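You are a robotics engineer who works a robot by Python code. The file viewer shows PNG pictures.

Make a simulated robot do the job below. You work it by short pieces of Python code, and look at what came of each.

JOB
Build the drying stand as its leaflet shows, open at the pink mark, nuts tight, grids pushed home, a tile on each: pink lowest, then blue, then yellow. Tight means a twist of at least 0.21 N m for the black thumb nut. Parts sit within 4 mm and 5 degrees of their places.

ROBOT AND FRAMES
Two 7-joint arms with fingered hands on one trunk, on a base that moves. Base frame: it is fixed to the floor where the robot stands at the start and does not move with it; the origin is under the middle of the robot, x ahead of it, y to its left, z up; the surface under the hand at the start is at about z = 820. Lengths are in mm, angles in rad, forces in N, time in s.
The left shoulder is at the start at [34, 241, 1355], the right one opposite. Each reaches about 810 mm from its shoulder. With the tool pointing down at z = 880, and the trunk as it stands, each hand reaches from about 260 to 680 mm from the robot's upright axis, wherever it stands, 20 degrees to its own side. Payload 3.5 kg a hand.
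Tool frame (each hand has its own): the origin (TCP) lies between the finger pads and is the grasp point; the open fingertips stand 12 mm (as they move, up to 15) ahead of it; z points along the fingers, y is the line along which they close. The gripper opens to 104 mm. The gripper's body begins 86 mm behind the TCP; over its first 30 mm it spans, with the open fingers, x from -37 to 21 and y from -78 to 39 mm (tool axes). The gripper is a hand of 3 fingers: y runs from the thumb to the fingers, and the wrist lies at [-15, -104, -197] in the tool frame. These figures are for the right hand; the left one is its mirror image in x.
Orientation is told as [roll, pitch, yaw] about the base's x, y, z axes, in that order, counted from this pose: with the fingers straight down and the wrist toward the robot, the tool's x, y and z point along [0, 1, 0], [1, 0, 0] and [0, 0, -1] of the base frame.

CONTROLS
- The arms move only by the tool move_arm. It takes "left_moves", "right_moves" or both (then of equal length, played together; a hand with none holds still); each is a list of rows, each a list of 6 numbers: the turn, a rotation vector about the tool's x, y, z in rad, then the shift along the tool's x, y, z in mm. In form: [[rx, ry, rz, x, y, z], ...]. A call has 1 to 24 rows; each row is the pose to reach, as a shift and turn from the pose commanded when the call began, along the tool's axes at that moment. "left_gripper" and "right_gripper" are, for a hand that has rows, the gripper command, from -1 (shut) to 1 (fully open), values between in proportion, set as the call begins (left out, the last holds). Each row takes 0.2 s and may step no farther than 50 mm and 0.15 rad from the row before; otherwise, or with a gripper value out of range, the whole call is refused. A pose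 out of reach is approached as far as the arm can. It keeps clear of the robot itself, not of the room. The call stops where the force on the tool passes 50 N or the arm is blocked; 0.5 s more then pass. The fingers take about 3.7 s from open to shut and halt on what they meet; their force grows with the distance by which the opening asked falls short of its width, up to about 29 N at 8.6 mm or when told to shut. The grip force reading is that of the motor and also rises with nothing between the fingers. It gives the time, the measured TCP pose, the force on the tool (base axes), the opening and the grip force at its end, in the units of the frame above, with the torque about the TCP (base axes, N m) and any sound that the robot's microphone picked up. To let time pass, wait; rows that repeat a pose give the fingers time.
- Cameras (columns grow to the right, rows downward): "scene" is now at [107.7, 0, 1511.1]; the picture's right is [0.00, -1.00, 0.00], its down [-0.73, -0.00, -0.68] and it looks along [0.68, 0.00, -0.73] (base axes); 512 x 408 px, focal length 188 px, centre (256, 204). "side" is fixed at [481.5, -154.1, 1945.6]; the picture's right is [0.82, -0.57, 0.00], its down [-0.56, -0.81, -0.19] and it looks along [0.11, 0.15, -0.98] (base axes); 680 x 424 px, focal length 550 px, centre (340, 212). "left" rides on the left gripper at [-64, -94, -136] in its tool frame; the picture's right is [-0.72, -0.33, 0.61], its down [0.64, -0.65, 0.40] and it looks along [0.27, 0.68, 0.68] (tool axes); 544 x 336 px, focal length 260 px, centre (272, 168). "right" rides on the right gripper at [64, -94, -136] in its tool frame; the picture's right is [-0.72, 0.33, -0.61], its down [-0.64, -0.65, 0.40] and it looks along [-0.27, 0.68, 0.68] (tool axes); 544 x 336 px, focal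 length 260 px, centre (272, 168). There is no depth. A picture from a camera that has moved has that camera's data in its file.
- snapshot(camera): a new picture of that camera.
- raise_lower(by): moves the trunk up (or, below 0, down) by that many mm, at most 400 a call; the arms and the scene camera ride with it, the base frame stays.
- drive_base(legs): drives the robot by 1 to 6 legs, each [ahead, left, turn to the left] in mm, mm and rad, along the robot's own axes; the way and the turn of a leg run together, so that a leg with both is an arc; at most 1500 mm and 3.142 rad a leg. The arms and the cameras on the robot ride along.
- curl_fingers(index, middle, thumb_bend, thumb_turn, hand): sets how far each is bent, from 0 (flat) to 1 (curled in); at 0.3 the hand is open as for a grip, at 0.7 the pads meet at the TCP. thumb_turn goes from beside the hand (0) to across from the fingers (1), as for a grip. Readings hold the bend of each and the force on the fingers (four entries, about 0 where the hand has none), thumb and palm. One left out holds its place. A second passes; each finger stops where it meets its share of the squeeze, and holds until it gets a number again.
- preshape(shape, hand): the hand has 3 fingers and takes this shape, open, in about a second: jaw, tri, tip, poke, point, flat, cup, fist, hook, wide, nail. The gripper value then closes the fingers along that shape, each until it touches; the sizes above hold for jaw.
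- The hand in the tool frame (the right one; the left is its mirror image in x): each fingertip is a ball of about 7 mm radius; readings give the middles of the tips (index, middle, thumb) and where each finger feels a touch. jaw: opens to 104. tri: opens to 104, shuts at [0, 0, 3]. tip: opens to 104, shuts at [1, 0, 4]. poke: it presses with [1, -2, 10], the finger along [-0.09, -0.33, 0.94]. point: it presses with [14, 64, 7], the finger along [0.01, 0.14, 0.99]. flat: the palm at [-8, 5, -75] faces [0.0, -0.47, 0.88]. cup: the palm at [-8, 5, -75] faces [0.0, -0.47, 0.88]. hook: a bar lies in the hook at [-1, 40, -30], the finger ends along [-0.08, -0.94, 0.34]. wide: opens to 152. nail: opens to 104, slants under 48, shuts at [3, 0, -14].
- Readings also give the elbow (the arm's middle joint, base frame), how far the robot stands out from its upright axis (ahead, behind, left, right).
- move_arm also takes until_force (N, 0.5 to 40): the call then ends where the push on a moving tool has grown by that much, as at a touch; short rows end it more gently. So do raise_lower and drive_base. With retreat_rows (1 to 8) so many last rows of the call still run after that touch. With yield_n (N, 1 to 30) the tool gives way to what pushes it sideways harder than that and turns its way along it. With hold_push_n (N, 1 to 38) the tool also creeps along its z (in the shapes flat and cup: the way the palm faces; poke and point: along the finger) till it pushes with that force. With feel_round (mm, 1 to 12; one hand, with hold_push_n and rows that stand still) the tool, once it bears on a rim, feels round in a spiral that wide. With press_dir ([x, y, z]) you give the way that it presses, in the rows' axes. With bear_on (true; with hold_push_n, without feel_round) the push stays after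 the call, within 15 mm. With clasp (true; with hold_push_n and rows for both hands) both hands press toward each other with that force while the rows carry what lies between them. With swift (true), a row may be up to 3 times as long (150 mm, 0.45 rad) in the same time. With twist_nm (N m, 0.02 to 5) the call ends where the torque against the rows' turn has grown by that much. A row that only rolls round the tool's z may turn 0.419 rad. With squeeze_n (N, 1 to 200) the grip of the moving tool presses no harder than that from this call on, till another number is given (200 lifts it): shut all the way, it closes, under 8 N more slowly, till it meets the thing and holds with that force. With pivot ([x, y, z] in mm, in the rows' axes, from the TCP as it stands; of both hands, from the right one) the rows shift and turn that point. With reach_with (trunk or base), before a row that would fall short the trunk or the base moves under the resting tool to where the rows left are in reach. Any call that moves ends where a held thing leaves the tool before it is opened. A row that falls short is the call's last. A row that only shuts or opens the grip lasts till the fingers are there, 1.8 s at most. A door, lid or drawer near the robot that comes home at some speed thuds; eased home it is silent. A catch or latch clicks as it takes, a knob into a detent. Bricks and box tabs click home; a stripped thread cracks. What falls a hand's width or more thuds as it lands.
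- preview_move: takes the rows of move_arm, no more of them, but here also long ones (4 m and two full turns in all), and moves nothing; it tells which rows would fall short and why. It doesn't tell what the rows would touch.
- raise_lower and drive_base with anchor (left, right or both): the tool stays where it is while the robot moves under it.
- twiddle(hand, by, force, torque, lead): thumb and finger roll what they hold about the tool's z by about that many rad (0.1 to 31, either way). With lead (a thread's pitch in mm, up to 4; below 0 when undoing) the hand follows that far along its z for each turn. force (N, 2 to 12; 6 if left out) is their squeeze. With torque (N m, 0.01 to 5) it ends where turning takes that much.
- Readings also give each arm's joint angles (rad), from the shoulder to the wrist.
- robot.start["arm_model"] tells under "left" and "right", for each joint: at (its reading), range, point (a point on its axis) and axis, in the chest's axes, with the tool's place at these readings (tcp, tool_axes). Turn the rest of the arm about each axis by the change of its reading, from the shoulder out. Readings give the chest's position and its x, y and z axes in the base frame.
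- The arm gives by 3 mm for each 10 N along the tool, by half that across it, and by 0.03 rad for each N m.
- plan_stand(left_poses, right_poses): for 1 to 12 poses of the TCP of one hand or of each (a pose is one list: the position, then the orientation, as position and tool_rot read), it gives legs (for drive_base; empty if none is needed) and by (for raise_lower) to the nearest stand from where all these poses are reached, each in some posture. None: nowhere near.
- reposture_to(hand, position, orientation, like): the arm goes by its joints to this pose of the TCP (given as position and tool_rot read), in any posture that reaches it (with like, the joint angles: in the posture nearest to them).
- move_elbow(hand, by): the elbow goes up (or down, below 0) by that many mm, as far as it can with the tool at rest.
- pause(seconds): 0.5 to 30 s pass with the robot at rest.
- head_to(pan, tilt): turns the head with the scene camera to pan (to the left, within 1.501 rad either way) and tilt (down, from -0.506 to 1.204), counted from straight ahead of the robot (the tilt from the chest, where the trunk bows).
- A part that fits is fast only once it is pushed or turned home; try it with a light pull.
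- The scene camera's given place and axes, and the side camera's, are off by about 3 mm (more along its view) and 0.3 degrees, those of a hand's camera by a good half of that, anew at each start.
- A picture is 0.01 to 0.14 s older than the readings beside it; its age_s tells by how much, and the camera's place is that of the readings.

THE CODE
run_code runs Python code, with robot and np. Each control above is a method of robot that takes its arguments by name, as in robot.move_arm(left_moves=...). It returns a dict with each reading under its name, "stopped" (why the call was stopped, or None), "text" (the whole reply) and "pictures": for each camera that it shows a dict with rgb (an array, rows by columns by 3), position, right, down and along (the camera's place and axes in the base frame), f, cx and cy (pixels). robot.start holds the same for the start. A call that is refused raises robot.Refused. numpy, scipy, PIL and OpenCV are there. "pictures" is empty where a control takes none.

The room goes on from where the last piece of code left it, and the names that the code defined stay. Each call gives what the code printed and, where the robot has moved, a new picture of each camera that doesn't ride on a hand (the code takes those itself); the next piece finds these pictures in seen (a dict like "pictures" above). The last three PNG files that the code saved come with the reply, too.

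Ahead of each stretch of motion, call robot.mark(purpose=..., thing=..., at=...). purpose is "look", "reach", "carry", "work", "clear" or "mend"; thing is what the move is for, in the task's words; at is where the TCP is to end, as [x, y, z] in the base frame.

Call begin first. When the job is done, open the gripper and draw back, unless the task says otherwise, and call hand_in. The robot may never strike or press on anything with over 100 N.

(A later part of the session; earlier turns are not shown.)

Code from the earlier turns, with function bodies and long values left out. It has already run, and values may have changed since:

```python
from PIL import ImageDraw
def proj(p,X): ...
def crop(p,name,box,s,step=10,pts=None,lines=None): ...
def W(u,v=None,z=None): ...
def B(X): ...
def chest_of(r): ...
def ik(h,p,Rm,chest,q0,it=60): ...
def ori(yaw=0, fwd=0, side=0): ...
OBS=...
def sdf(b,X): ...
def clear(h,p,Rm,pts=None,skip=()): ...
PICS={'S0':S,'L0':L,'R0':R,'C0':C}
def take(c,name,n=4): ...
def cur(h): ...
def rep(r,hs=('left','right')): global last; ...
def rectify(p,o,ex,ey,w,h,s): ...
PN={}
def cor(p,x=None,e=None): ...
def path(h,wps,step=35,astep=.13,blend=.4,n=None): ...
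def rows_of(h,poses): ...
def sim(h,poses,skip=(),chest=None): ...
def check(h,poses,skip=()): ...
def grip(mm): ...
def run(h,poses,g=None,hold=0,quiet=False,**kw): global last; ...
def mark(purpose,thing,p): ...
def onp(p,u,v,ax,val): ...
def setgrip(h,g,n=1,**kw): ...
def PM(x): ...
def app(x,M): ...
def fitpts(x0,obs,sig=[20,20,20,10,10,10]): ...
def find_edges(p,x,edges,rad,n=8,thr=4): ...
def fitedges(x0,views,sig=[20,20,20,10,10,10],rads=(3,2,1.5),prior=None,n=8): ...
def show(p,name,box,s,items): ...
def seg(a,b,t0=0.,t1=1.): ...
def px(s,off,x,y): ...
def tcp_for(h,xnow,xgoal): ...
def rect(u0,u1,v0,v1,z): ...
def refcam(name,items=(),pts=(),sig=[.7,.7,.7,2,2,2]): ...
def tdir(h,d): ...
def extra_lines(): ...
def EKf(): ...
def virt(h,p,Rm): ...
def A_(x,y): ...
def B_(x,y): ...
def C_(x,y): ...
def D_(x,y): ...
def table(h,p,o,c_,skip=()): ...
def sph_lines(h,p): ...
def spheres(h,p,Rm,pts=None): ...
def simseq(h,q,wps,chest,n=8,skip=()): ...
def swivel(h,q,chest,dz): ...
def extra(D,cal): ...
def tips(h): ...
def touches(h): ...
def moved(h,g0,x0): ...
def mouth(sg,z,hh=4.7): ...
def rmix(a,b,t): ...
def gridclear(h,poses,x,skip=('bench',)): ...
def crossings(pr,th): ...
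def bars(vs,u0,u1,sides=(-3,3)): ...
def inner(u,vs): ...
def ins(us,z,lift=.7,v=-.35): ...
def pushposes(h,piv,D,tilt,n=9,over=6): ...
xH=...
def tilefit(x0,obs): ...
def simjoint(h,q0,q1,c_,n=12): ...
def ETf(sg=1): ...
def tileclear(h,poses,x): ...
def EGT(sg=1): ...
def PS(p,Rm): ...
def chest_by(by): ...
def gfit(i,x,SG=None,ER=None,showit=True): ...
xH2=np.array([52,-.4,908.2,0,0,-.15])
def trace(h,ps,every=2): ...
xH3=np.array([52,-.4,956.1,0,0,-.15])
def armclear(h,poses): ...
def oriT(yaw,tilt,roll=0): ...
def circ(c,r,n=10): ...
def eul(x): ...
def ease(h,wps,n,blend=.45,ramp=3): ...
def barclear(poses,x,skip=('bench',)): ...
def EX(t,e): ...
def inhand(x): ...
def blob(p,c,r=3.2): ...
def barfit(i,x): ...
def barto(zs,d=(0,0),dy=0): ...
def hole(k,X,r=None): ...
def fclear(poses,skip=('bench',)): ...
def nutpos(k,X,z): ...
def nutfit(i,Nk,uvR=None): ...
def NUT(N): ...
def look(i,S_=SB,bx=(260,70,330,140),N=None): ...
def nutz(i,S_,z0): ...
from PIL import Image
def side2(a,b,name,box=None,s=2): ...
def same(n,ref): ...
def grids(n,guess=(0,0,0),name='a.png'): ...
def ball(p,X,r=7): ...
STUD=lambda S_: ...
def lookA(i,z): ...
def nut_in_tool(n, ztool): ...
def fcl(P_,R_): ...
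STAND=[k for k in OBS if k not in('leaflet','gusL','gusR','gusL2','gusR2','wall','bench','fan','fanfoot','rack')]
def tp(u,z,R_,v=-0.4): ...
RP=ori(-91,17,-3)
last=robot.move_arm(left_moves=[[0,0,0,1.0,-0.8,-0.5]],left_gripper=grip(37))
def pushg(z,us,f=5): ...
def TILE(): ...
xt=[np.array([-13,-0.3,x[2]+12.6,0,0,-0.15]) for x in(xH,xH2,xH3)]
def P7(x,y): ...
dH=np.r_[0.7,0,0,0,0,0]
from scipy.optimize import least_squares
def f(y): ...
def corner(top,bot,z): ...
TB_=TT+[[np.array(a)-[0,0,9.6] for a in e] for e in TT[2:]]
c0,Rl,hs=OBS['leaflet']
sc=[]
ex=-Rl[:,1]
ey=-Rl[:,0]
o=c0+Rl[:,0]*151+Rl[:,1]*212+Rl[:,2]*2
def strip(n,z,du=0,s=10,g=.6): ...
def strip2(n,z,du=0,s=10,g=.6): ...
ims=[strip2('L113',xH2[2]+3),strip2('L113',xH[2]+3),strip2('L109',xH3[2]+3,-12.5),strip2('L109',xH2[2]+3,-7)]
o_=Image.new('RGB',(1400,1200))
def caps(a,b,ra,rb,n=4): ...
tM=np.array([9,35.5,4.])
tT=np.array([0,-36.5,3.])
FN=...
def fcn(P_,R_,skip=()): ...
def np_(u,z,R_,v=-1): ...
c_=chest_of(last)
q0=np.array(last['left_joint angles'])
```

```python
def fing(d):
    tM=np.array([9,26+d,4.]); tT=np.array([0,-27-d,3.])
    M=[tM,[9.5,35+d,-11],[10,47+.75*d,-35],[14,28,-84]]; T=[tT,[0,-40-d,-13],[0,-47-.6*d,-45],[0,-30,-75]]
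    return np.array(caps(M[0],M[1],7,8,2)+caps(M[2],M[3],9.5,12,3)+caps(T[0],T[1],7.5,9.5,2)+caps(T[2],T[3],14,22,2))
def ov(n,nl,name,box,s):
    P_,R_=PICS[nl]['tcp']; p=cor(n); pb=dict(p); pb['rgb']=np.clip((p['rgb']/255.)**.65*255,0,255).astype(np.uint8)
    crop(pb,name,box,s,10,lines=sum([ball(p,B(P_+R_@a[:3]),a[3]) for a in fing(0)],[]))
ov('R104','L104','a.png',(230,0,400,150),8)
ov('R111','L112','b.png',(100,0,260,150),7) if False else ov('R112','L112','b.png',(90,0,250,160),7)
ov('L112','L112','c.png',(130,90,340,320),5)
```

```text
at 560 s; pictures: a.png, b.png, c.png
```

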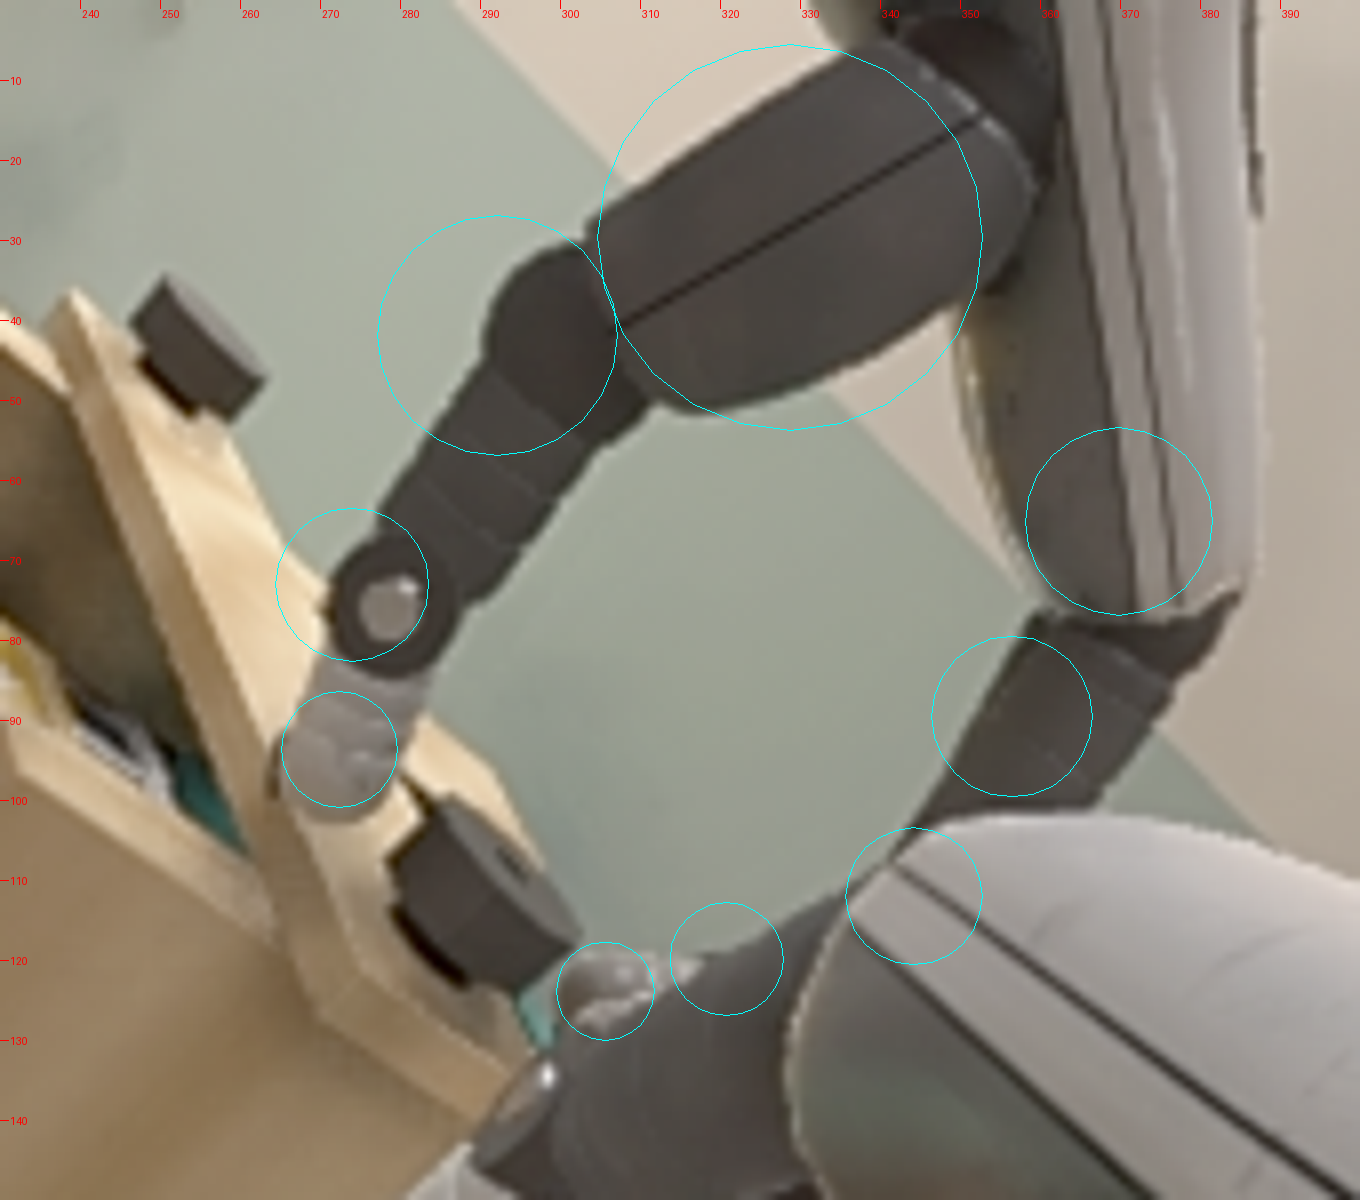

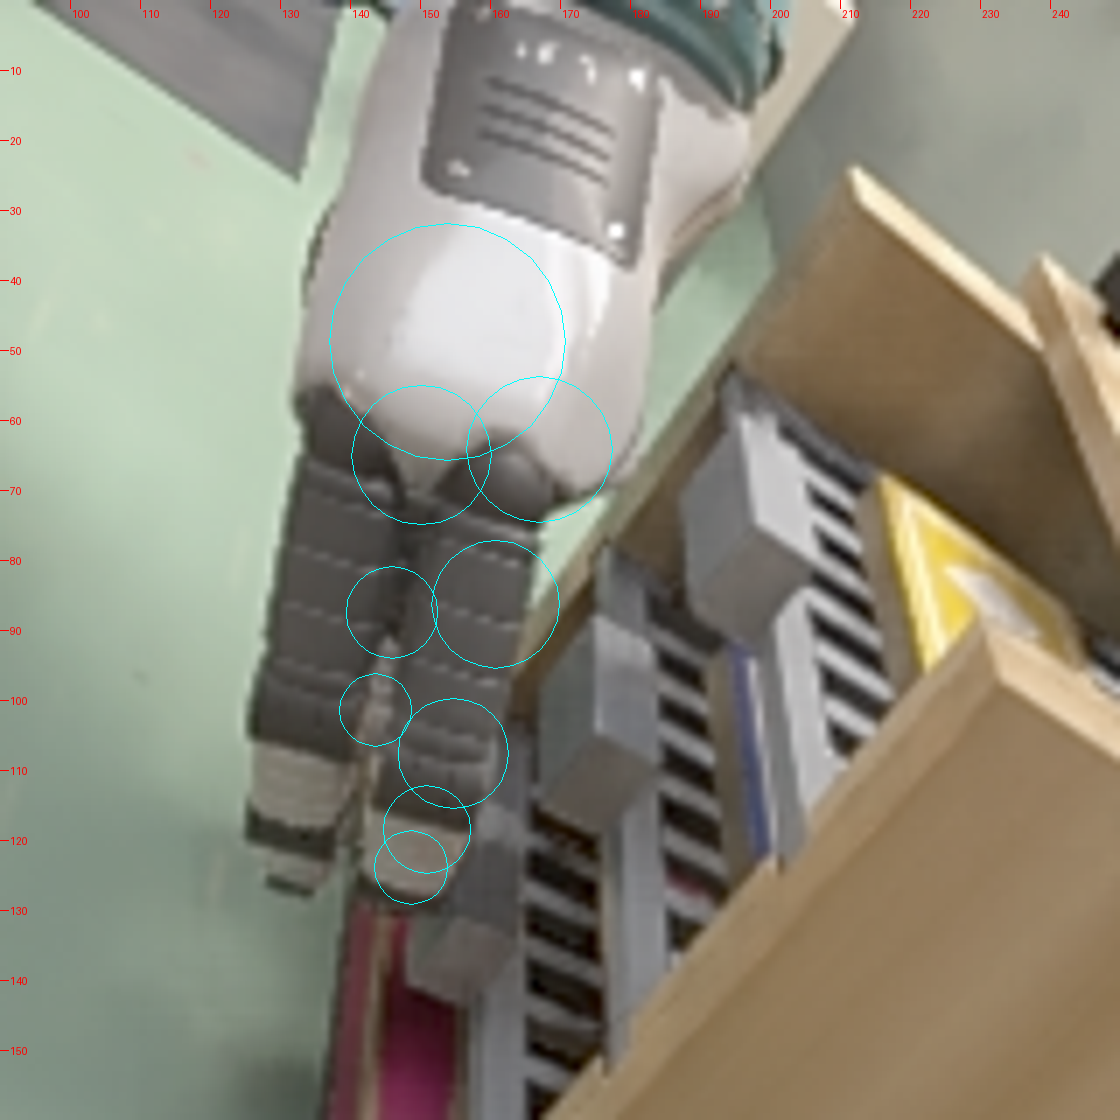

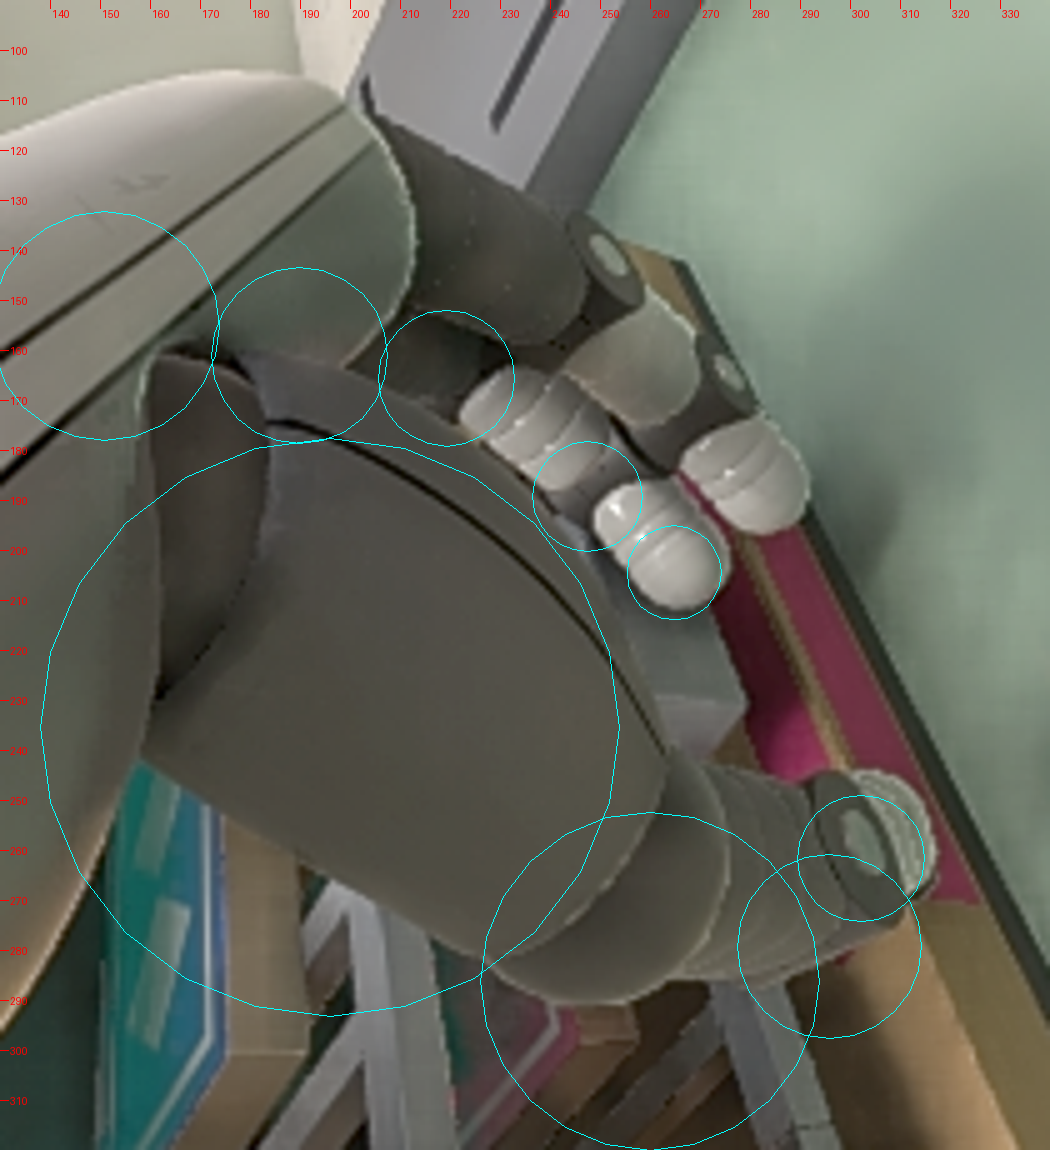

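```python
def tool_tri(obs,x0):
    f=lambda x: np.concatenate([proj(cor(n) if n[0]=='R' else cor(PICS[n]),PICS[nl]['tcp'][0]+PICS[nl]['tcp'][1]@x)-np.array(uv) for n,nl,uv in obs])
    s=least_squares(f,np.array(x0,float)); print(s.x.round(1),s.fun.round(1)); return s.x
tool_tri([('R104','L104',(301,41)),('L112','L112',(250,263))],[0,-40,-45])
tool_tri([('R104','L104',(279.5,74)),('L112','L112',(295,262))],[0,-35,-13])
tool_tri([('R104','L104',(347,18)),('L112','L112',(180,205))],[0,-30,-90])
tool_tri([('R112','L112',(151.3,109)),('L112','L112',(220,160))],[10,47,-35])
tool_tri([('R112','L112',(147.5,122)),('L112','L112',(250,185))],[10,35,-11])
tM=np.array([9,34.5,4.]); tT=np.array([0,-35.5,3.])
M=[tM,[8.5,44,-10],[8,52,-35],[8,28,-84]]; T=[tT,[-1.5,-42,-15],[-3,-42,-50],[-8,-30,-95]]
FN=np.array(caps(M[0],M[1],7,8)+caps(M[1],M[2],8,9)+caps(M[2],M[3],9,10)+caps([-14,28,-84],[-10,32,-28],10,9.5)+caps([-10,32,-28],[-9,7,-31],9,8)+caps([-9,7,-31],[-9,-4.6,-47],8,7)+caps(T[0],T[1],8,9)+caps(T[1],T[2],9,11)+caps(T[2],T[3],13,16))
for k in '123':
    for n in('hand','grid'): 
        if n+k+'o' not in globals(): globals()[n+k+'o']=OBS[n+k]
        c0_,Rr,hs=globals()[n+k+'o']; OBS[n+k]=(c0_+[.7,0,0],Rr,hs)
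for fwd in (38,41,44,47):
    R_=ori(-97.3,fwd,0); q=q0.copy(); print('fwd',fwd,'tips',B(np_(-48,921,R_)+R_@tM).round(1),B(np_(-48,921,R_)+R_@tT).round(1))
    for u,z in((-84,932),(-68,927),(-52,921),(-45,921)):
        P_=np_(u,z,R_); q,e,pts=ik('left',P_,R_,c_,q)
        X=B(FN[:,:3]@R_.T+P_)
        print('  ',u,z,clear('left',P_,R_,pts,skip=STAND),clear('left',P_,R_,pts,skip=[k for k in OBS if k not in STAND]),[(k,round(float((sdf(OBS[k],X)-FN[:,3]).min()),1),int((sdf(OBS[k],X)-FN[:,3]).argmin())) for k in('grid3','hand2','hand3','grid2')])
```

```text
[ -5. -41. -52.] [1.6 0.5 0.3 0.6]
[ -6.5 -35.3 -17.6] [1.3 0.5 0.3 0.6]
[-11.7 -29.9 -88.8] [-3.3 -0.3 -0.6 -1.1]
[  7.1  49.6 -34.1] [ 0.6 -0.2  0.3 -0.2]
[ 7.  38.5 -7.4] [ 0.7 -0.2  0.4 -0.3]
fwd 38 tips [-47.7 -36.3 920.6] [-48.3  34.3 921.4]
   -84 932 (29, 'leaflet', 'fore') (41, 'hand3', 'thumb') [('grid3', 22.5, 25), ('hand2', 10.9, 24), ('hand3', 18.5, 25), ('grid2', 22.6, 24)]
   -68 927 (36, 'leaflet', 'fore') (24, 'hand3', 'thumb') [('grid3', 12.6, 27), ('hand2', 6.5, 24), ('hand3', 15.3, 29), ('grid2', 9.1, 24)]
   -52 921 (43, 'leaflet', 'fore') (8, 'hand3', 'thumb') [('grid3', 3.5, 29), ('hand2', 7.4, 17), ('hand3', 8.3, 21), ('grid2', 1.9, 24)]
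   -45 921 (47, 'leaflet', 'fore') (1, 'hand3', 'thumb') [('grid3', -0.3, 29), ('hand2', 3.6, 17), ('hand3', 2.8, 22), ('grid2', 1.9, 24)]
fwd 41 tips [-47.7 -36.3 920.6] [-48.3  34.3 921.4]
   -84 932 (20, 'leaflet', 'fore') (43, 'hand3', 'thumb') [('grid3', 22.5, 24), ('hand2', 11.0, 24), ('hand3', 18.8, 25), ('grid2', 22.6, 24)]
   -68 927 (27, 'leaflet', 'fore') (26, 'hand3', 'thumb') [('grid3', 13.5, 27), ('hand2', 6.5, 24), ('hand3', 16.1, 29), ('grid2', 9.1, 24)]
   -52 921 (34, 'leaflet', 'fore') (10, 'hand3', 'thumb') [('grid3', 5.0, 29), ('hand2', 6.8, 17), ('hand3', 10.4, 21), ('grid2', 1.9, 24)]
   -45 921 (38, 'leaflet', 'fore') (3, 'hand3', 'thumb') [('grid3', 1.0, 29), ('hand2', 2.3, 17), ('hand3', 5.0, 22), ('grid2', 1.9, 24)]
fwd 44 tips [-47.6 -36.3 920.7] [-48.4  34.3 921.3]
   -84 932 (10, 'leaflet', 'fore') (45, 'hand3', 'thumb') [('grid3', 22.5, 24), ('hand2', 11.0, 24), ('hand3', 19.1, 24), ('grid2', 22.6, 0)]
   -68 927 (18, 'leaflet', 'fore') (29, 'hand3', 'thumb') [('grid3', 14.3, 26), ('hand2', 6.5, 24), ('hand3', 16.7, 27), ('grid2', 9.1, 24)]
   -52 921 (25, 'leaflet', 'fore') (12, 'hand3', 'thumb') [('grid3', 6.6, 29), ('hand2', 6.3, 17), ('hand3', 12.4, 30), ('grid2', 1.8, 24)]
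   -45 921 (29, 'leaflet', 'fore') (6, 'hand3', 'thumb') [('grid3', 2.5, 29), ('hand2', 1.2, 17), ('hand3', 7.3, 22), ('grid2', 1.8, 24)]
fwd 47 tips [-47.6 -36.3 920.7] [-48.4  34.3 921.3]
   -84 932 (0, 'leaflet', 'fore') (47, 'hand3', 'thumb') [('grid3', 22.5, 24), ('hand2', 11.0, 24), ('hand3', 19.1, 24), ('grid2', 22.6, 0)]
   -68 927 (9, 'leaflet', 'fore') (31, 'hand3', 'thumb') [('grid3', 15.0, 26), ('hand2', 6.5, 24), ('hand3', 17.3, 27), ('grid2', 9.1, 24)]
   -52 921 (16, 'leaflet', 'fore') (15, 'hand3', 'thumb') [('grid3', 8.2, 29), ('hand2', 6.0, 17), ('hand3', 13.2, 30), ('grid2', 1.8, 24)]
   -45 921 (20, 'leaflet', 'fore') (8, 'hand3', 'thumb') [('grid3', 4.0, 29), ('hand2', 0.3, 17), ('hand3', 9.6, 22), ('grid2', 1.8, 24)]
at 560 s; pictures: none, as the robot has not moved
```

```python
RN=ori(-97.3,41,0); RN0=ori(-97.3,39,0)
P_,R_=cur('left'); p0=B(P_)
pre=B(np_(-88,938,RN0))
wps=[(p0+[-16,-2,8],RP),((-100,8,915),ori(-95,27,-1)),(pre,RN0)]
ps=ease('left',wps,10); check('left',ps); Q=trace('left',ps,1)
print([fcl(*p) for p in ps]); sim('left',ps,skip=STAND)
```

```text
left rows 10 worst (7, 'hand3', 'h3', 0) ikerr 0.0 q [ 1.19  0.46 -1.62  1.91  0.53 -0.8  -0.19] elbow [-246.83  373.   1148.46]
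preview: every row is in reach
left fingertips at the last pose, as now bent (base frame): [[606.0, -46.0, 926.0], [620.0, -45.0, 937.0], [607.0, 7.0, 937.0]]
[-90.  26. 867.] [ 1.19  0.48 -1.69  1.6   1.17 -0.52 -0.5 ] 0 [-249.  377. 1148.] (7, 'hand3', 'h3')
[-98.  25. 871.] [ 1.19  0.49 -1.68  1.64  1.12 -0.54 -0.45] 0 [-251.  380. 1148.] (14, 'hand3', 'h3')
[-103.   21.  882.] [ 1.19  0.49 -1.67  1.7   1.02 -0.58 -0.36] 0 [-250.  382. 1149.] (23, 'hand3', 'h3')
[-102.   15.  896.] [ 1.2   0.49 -1.66  1.75  0.93 -0.63 -0.31] 0 [-248.  380. 1152.] (27, 'hand3', 'h3')
[-100.   10.  909.] [ 1.21  0.48 -1.64  1.8   0.84 -0.68 -0.27] 0 [-246.  378. 1154.] (33, 'hand3', 'h3')
[-99.   6. 919.] [ 1.21  0.47 -1.63  1.83  0.75 -0.72 -0.24] 0 [-246.  377. 1154.] (32, 'leaflet', 'fore')
[-97.   3. 927.] [ 1.2   0.47 -1.63  1.87  0.66 -0.75 -0.22] 0 [-246.  375. 1152.] (29, 'leaflet', 'fore')
[-95.   1. 933.] [ 1.19  0.47 -1.62  1.89  0.58 -0.78 -0.2 ] 0 [-246.  374. 1150.] (25, 'leaflet', 'fore')
[-94.  -1. 937.] [ 1.19  0.46 -1.62  1.91  0.54 -0.8  -0.19] 0 [-247.  373. 1149.] (23, 'leaflet', 'fore')
[-94.  -1. 938.] [ 1.19  0.46 -1.62  1.91  0.53 -0.8  -0.19] 0 [-247.  373. 1148.] (22, 'leaflet', 'fore')
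min [ 1.19  0.46 -1.69  1.6   0.53 -0.8  -0.5 ] max [ 1.21  0.49 -1.62  1.91  1.17 -0.52 -0.19] maxstep [0.01 0.01 0.01 0.06 0.1  0.05 0.08]
[(2.7, 'hand1'), (11.4, 'hand1'), (17.7, 'hand2'), (16.1, 'hand2'), (16.7, 'hand2'), (16.9, 'hand2'), (13.4, 'hand2'), (12.1, 'hand2'), (12.7, 'hand2'), (12.9, 'hand2')]
left rows 10 worst (22, 'leaflet', 'fore', 9) ikerr 0.0 q [ 1.19  0.46 -1.62  1.91  0.53 -0.8  -0.19] elbow [-246.83  373.   1148.46]
at 560 s; pictures: scene, side
```

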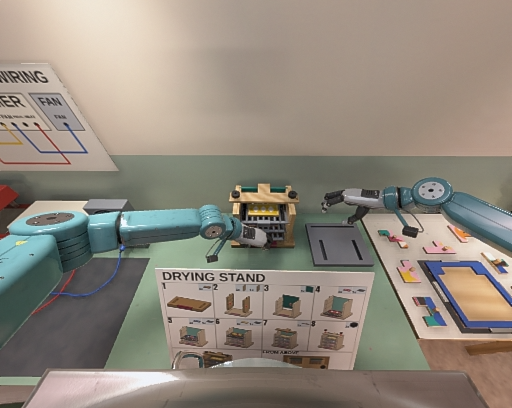

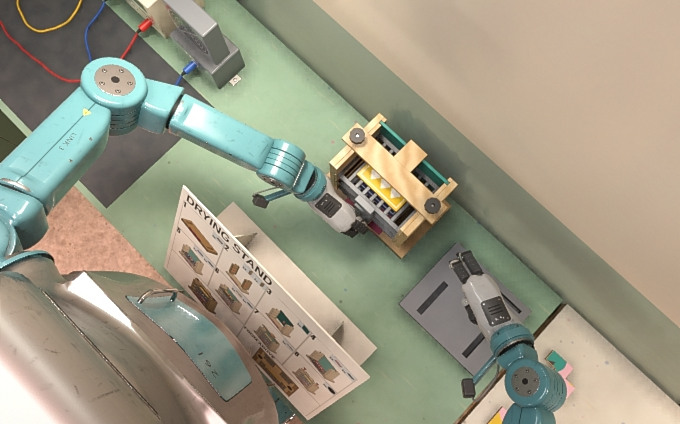

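```python
mark('mend','blue tile',B(np_(-45,921,RN)))
run('left',ps,g=grip(55))
if not last['stopped']:
    last=robot.curl_fingers(index=1.0,hand='left'); rep(last,('left',))
print(last['left_fingertips'],tips('left'))
def lookN(i):
    take('left',f'L{i}',8); take('right',f'R{i}',12); same(f'R{i}','R75'); PN[f'R{i}']=PN['R110']
    T_=tips('left'); pR=cor(f'R{i}'); pb=dict(pR); pb['rgb']=np.clip((pR['rgb']/255.)**.7*255,0,255).astype(np.uint8)
    crop(pb,'a.png',(110,10,260,170),7,10,lines=sum([ball(pR,t) for t in T_],[]))
    pL=cor(f'L{i}'); pb=dict(pL); pb['rgb']=np.clip((pL['rgb']/255.)**.7*255,0,255).astype(np.uint8)
    crop(pb,'b.png',(130,90,430,336),4.5,10,lines=sum([ball(pL,t) for t in T_[1:]],[]))
lookN(114)
```

```text
t 562.1 stopped None chest [-518.48   23.46 1276.9 ] []
  left tcp [-92.96  -1.96 936.7 ] rpy [  0.14 -38.9  -97.09] F [-0.45 -0.73 -0.8 ] T [ 0.04 -0.02 -0.01] gap 55.6 gf 0.2 ff [0.0, 0.0, 0.1, 0.0, 0.0, 0.0]
    q [1.176, 0.457, -1.606, 1.902, 0.531, -0.806, -0.202] elbow [-248.06  370.56 1144.2 ] clear (22, 'leaflet', 'fore')
t 563.4 stopped None chest [-518.5    23.36 1276.9 ] []
  left tcp [-93.04  -1.84 936.5 ] rpy [  0.03 -38.83 -97.09] F [ 0.27 -0.16  0.7 ] T [-0.   -0.01  0.02] gap 13.3 gf 0.0 ff [0.0, 0.1, 0.0, 0.0, 0.0, 0.0]
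    q [1.176, 0.457, -1.606, 1.902, 0.531, -0.806, -0.201] elbow [-246.54  375.15 1144.5 ] clear (22, 'leaflet', 'fore')
[[-3.8, -11.6, -11.8], [10.2, 35.0, 3.6], [0.4, -35.4, 3.0]] [[-102.26   10.14  944.23]
 [ -86.27  -37.83  937.32]
 [ -87.45   33.24  937.17]]
shift [[-20.34, -20.47], [0.36, 0.25], [-0.05, -0.02], [-0.16, 0.03]]
at 563 s; pictures: scene, side, a.png, b.png
```

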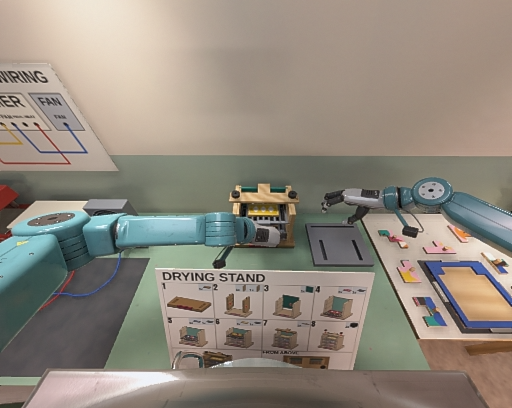

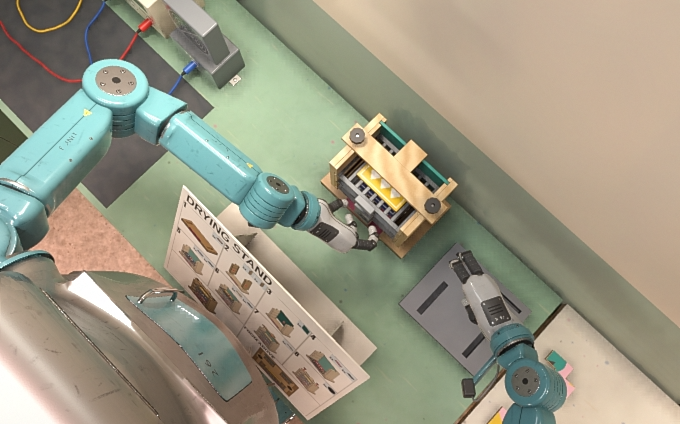

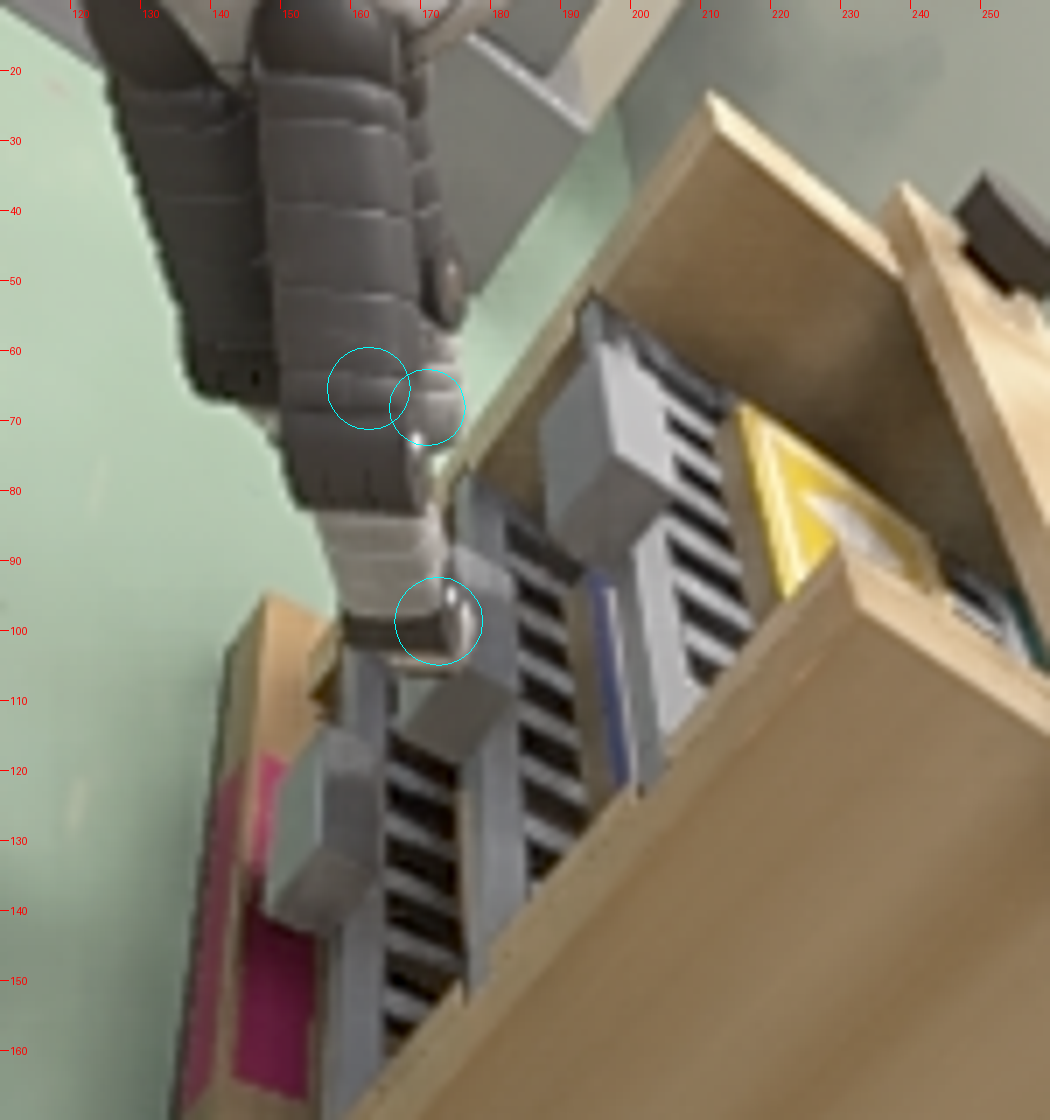

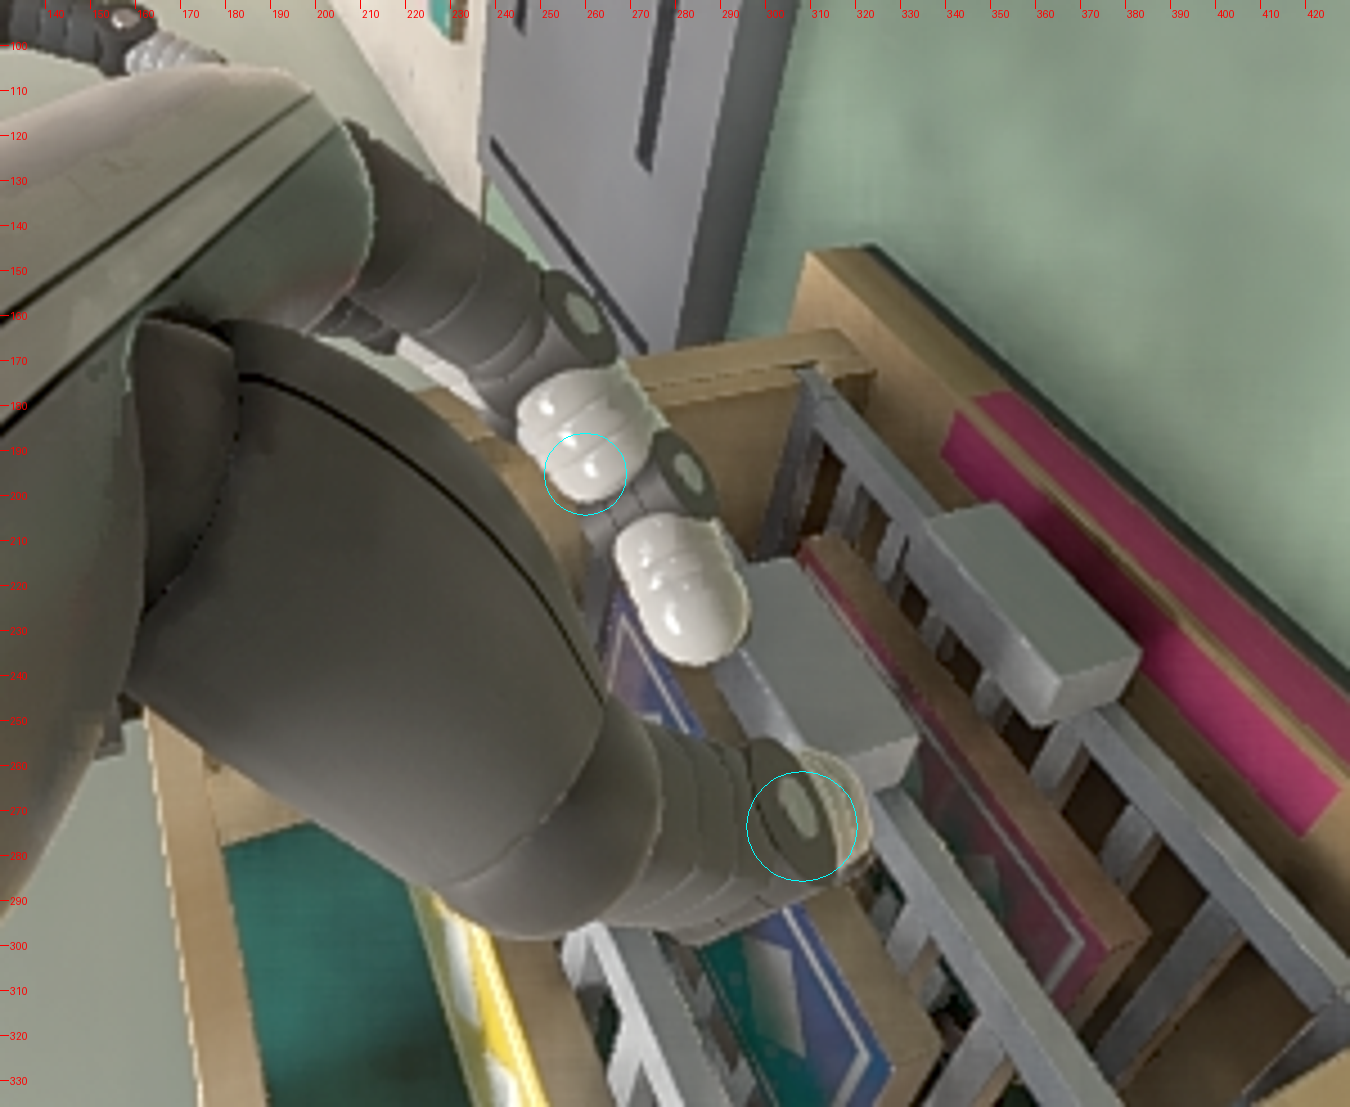

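```python
take('left','L115',16)
def strip3(n,z,s=8,g=.7):
    im=rectify(cor(n),[-20,85,z],[0,-1,0],[-1,0,0],170,55,s); im=Image.fromarray(np.clip((im/255.)**g*255,0,255).astype(np.uint8)); d=ImageDraw.Draw(im)
    for u in range(-70,-20,5):
        y=(-20-u)*s; d.line([(0,y),(15,y)],fill='red'); d.text((18,y-5),str(u),fill='red')
        for x in(300,700,1100): d.line([(x,y),(x+8,y)],fill='red')
    for v in range(-80,85,10): x=(85-v)*s; d.line([(x,0),(x,10)],fill='red'); d.text((x+2,10),str(v),fill='red')
    return im
G1=[seg([-114.6,28,3],[-114.6,68,3]),seg([-114.6,28,-3],[-114.6,68,-3]),seg([-114.6,-28,3],[-114.6,-68,3]),seg([-114.6,-28,-3],[-114.6,-68,-3]),seg([-127,-18,-3],[-127,18,-3]),seg([-127,19.5,-2],[-127,19.5,15]),seg([-127,-19.5,-2],[-127,-19.5,6]),seg([-104,57,3],[-60,57,3]),seg([-104,51,3],[-60,51,3]),seg([-104,-70.8,3],[-60,-70.8,3])]
refcam('L115',[(xH+dH,G1)],sig=[2.5,2.5,2.5,3,3,3])
o_=Image.new('RGB',(1360,1320))
for i,im in enumerate([strip3('L115',x[2]+3) for x in(xH3,xH2,xH)]): o_.paste(im,(0,440*i))
o_.save('a.png')
pb=dict(cor('L115')); pb['rgb']=np.clip((pb['rgb']/255.)**.7*255,0,255).astype(np.uint8)
show(pb,'b.png',(200,130,440,336),5.5,[(xH+dH,G1)]+[(x,TB_) for x in xt])
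```

```text
cam L115 [ 0.5   1.98 -0.66  2.65 -6.36 -0.86] n 76 rms 0.58
at 563 s; pictures: a.png, b.png
```

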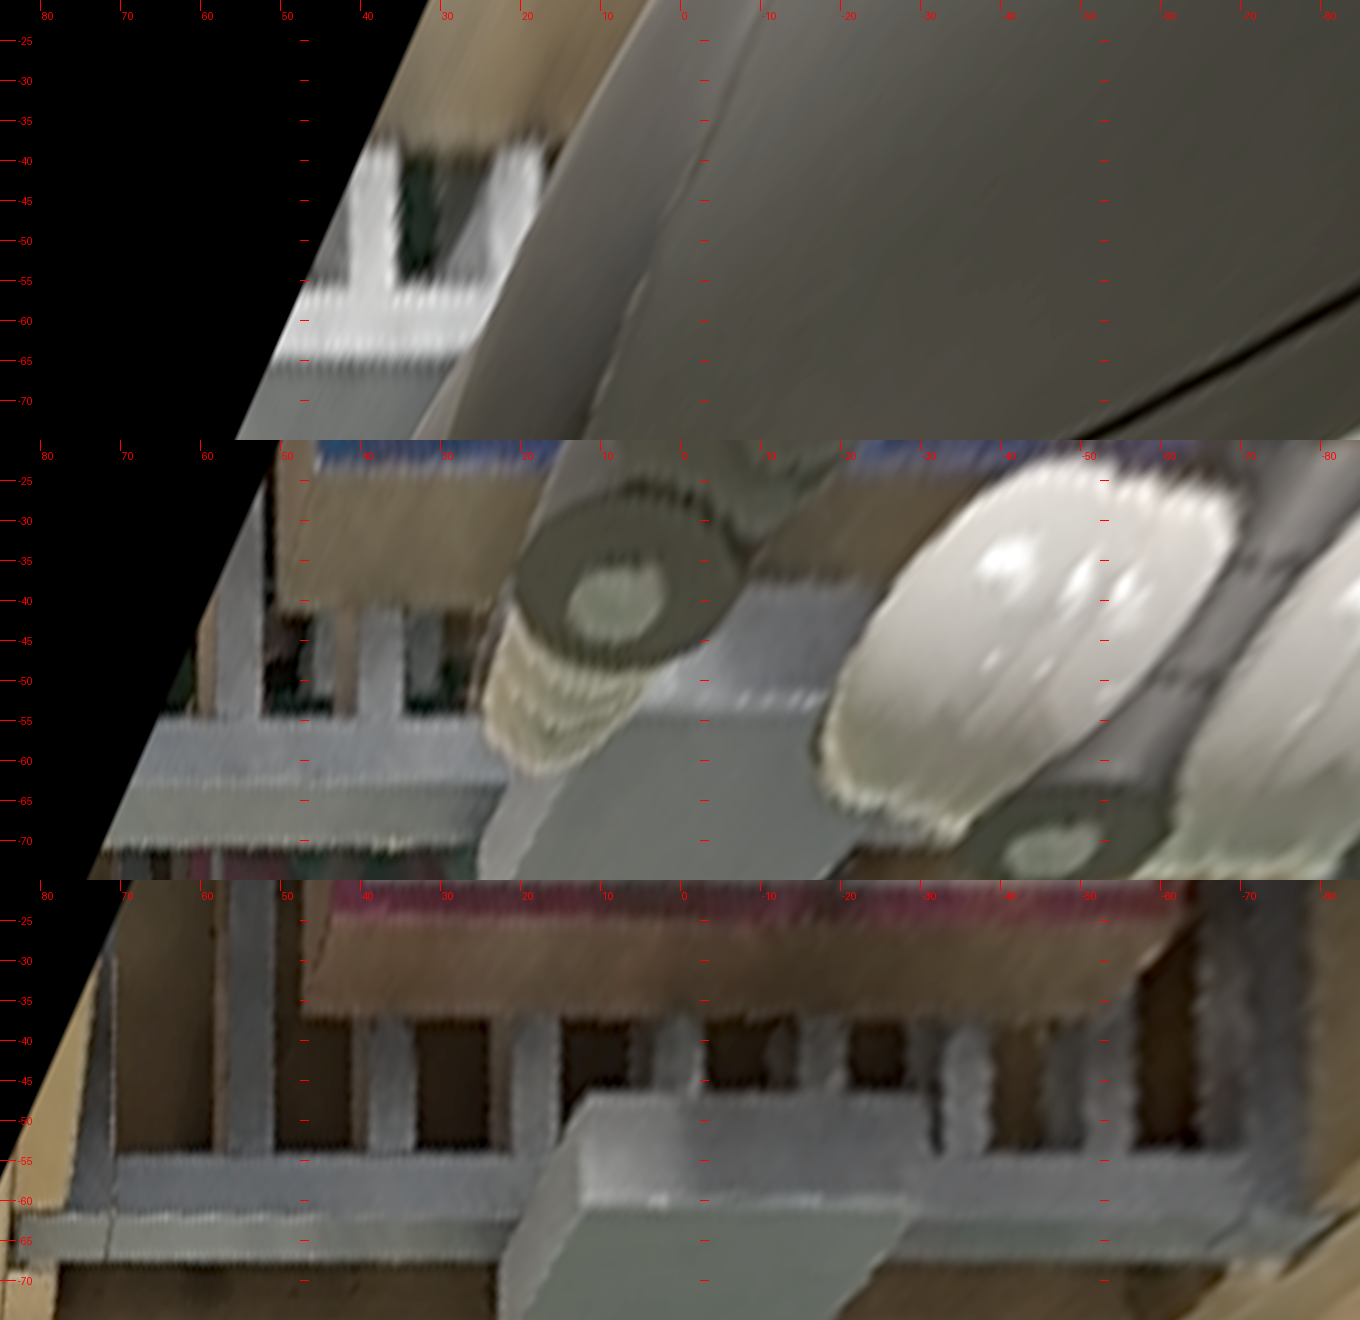

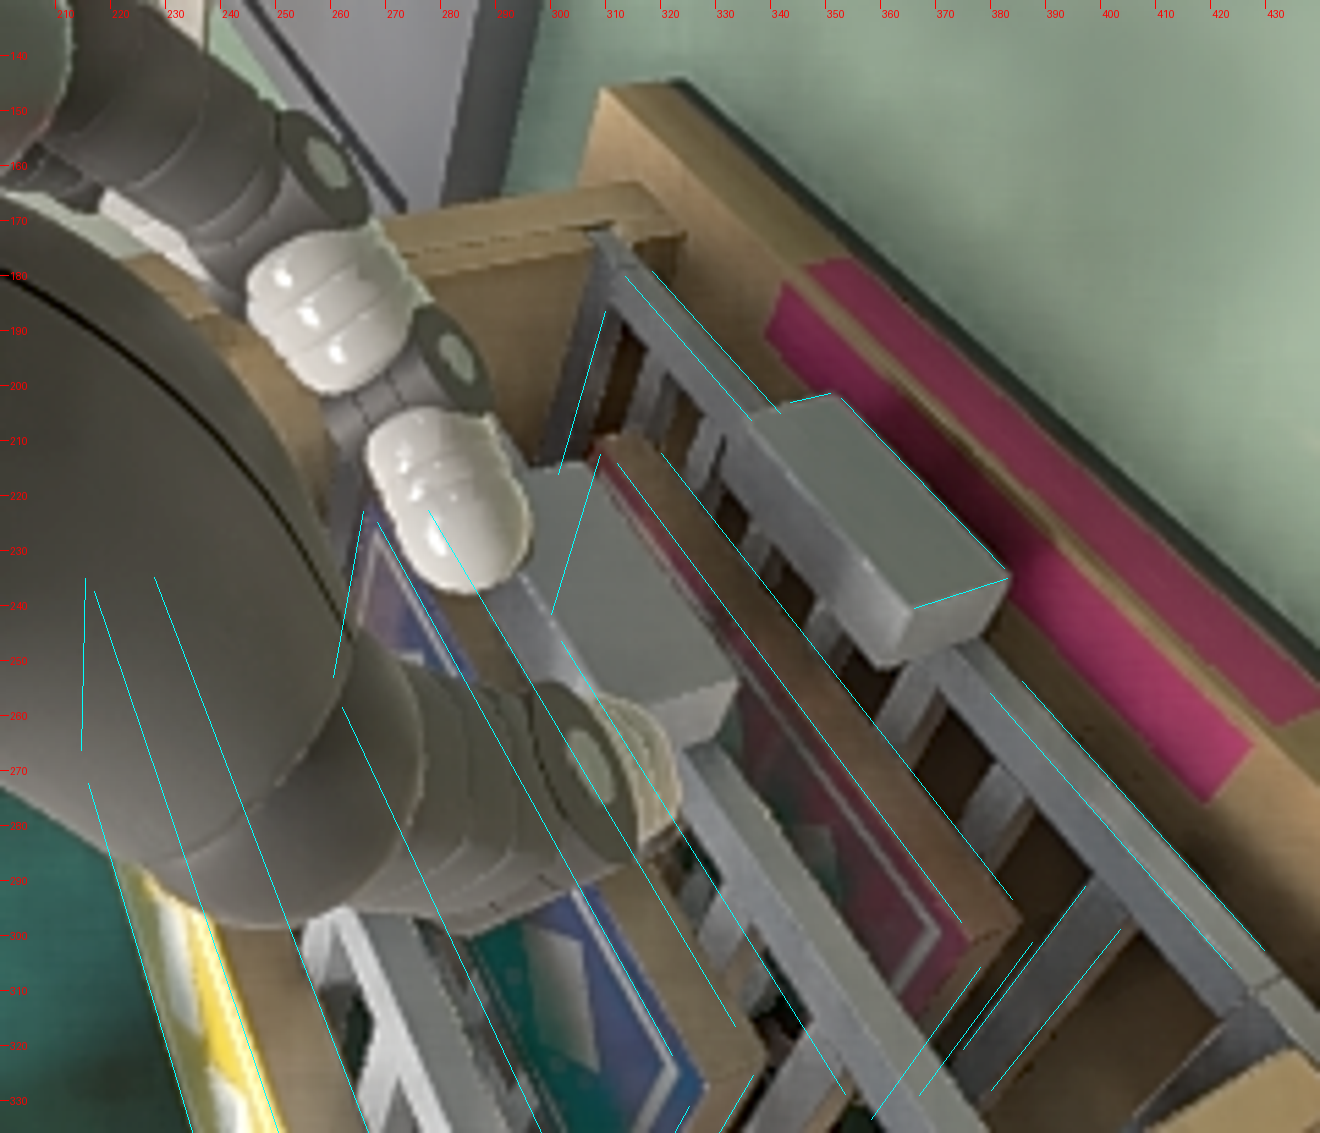

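```python
import matplotlib
matplotlib.use('Agg')
import matplotlib.pyplot as plt
```

```text
Traceback (most recent call last):
  File "code202", line 1, in <module>
    import matplotlib
ModuleNotFoundError: No module named 'matplotlib'
at 563 s; pictures: none, as the robot has not moved
```

```python
o2=o+ex*250+ey*215
names=['D113','C0','C2','C14','C22','c32']
o_=Image.new('RGB',(1440,1530))
RC={}
for i,n in enumerate(names):
    p=PICS[n]; p.setdefault('cam','scene')
    im=rectify(cor(n),o2,ex,ey,120,85,6); RC[n]=im
    a=im.astype(float); a=np.clip(a/np.percentile(a.reshape(-1,3),90,axis=0)*255*1.15,0,255)
    o_.paste(Image.fromarray(a.astype(np.uint8)),(720*(i%2),510*(i//2)))
o_.save('a.png')
```

```text
at 563 s; pictures: a.png
```

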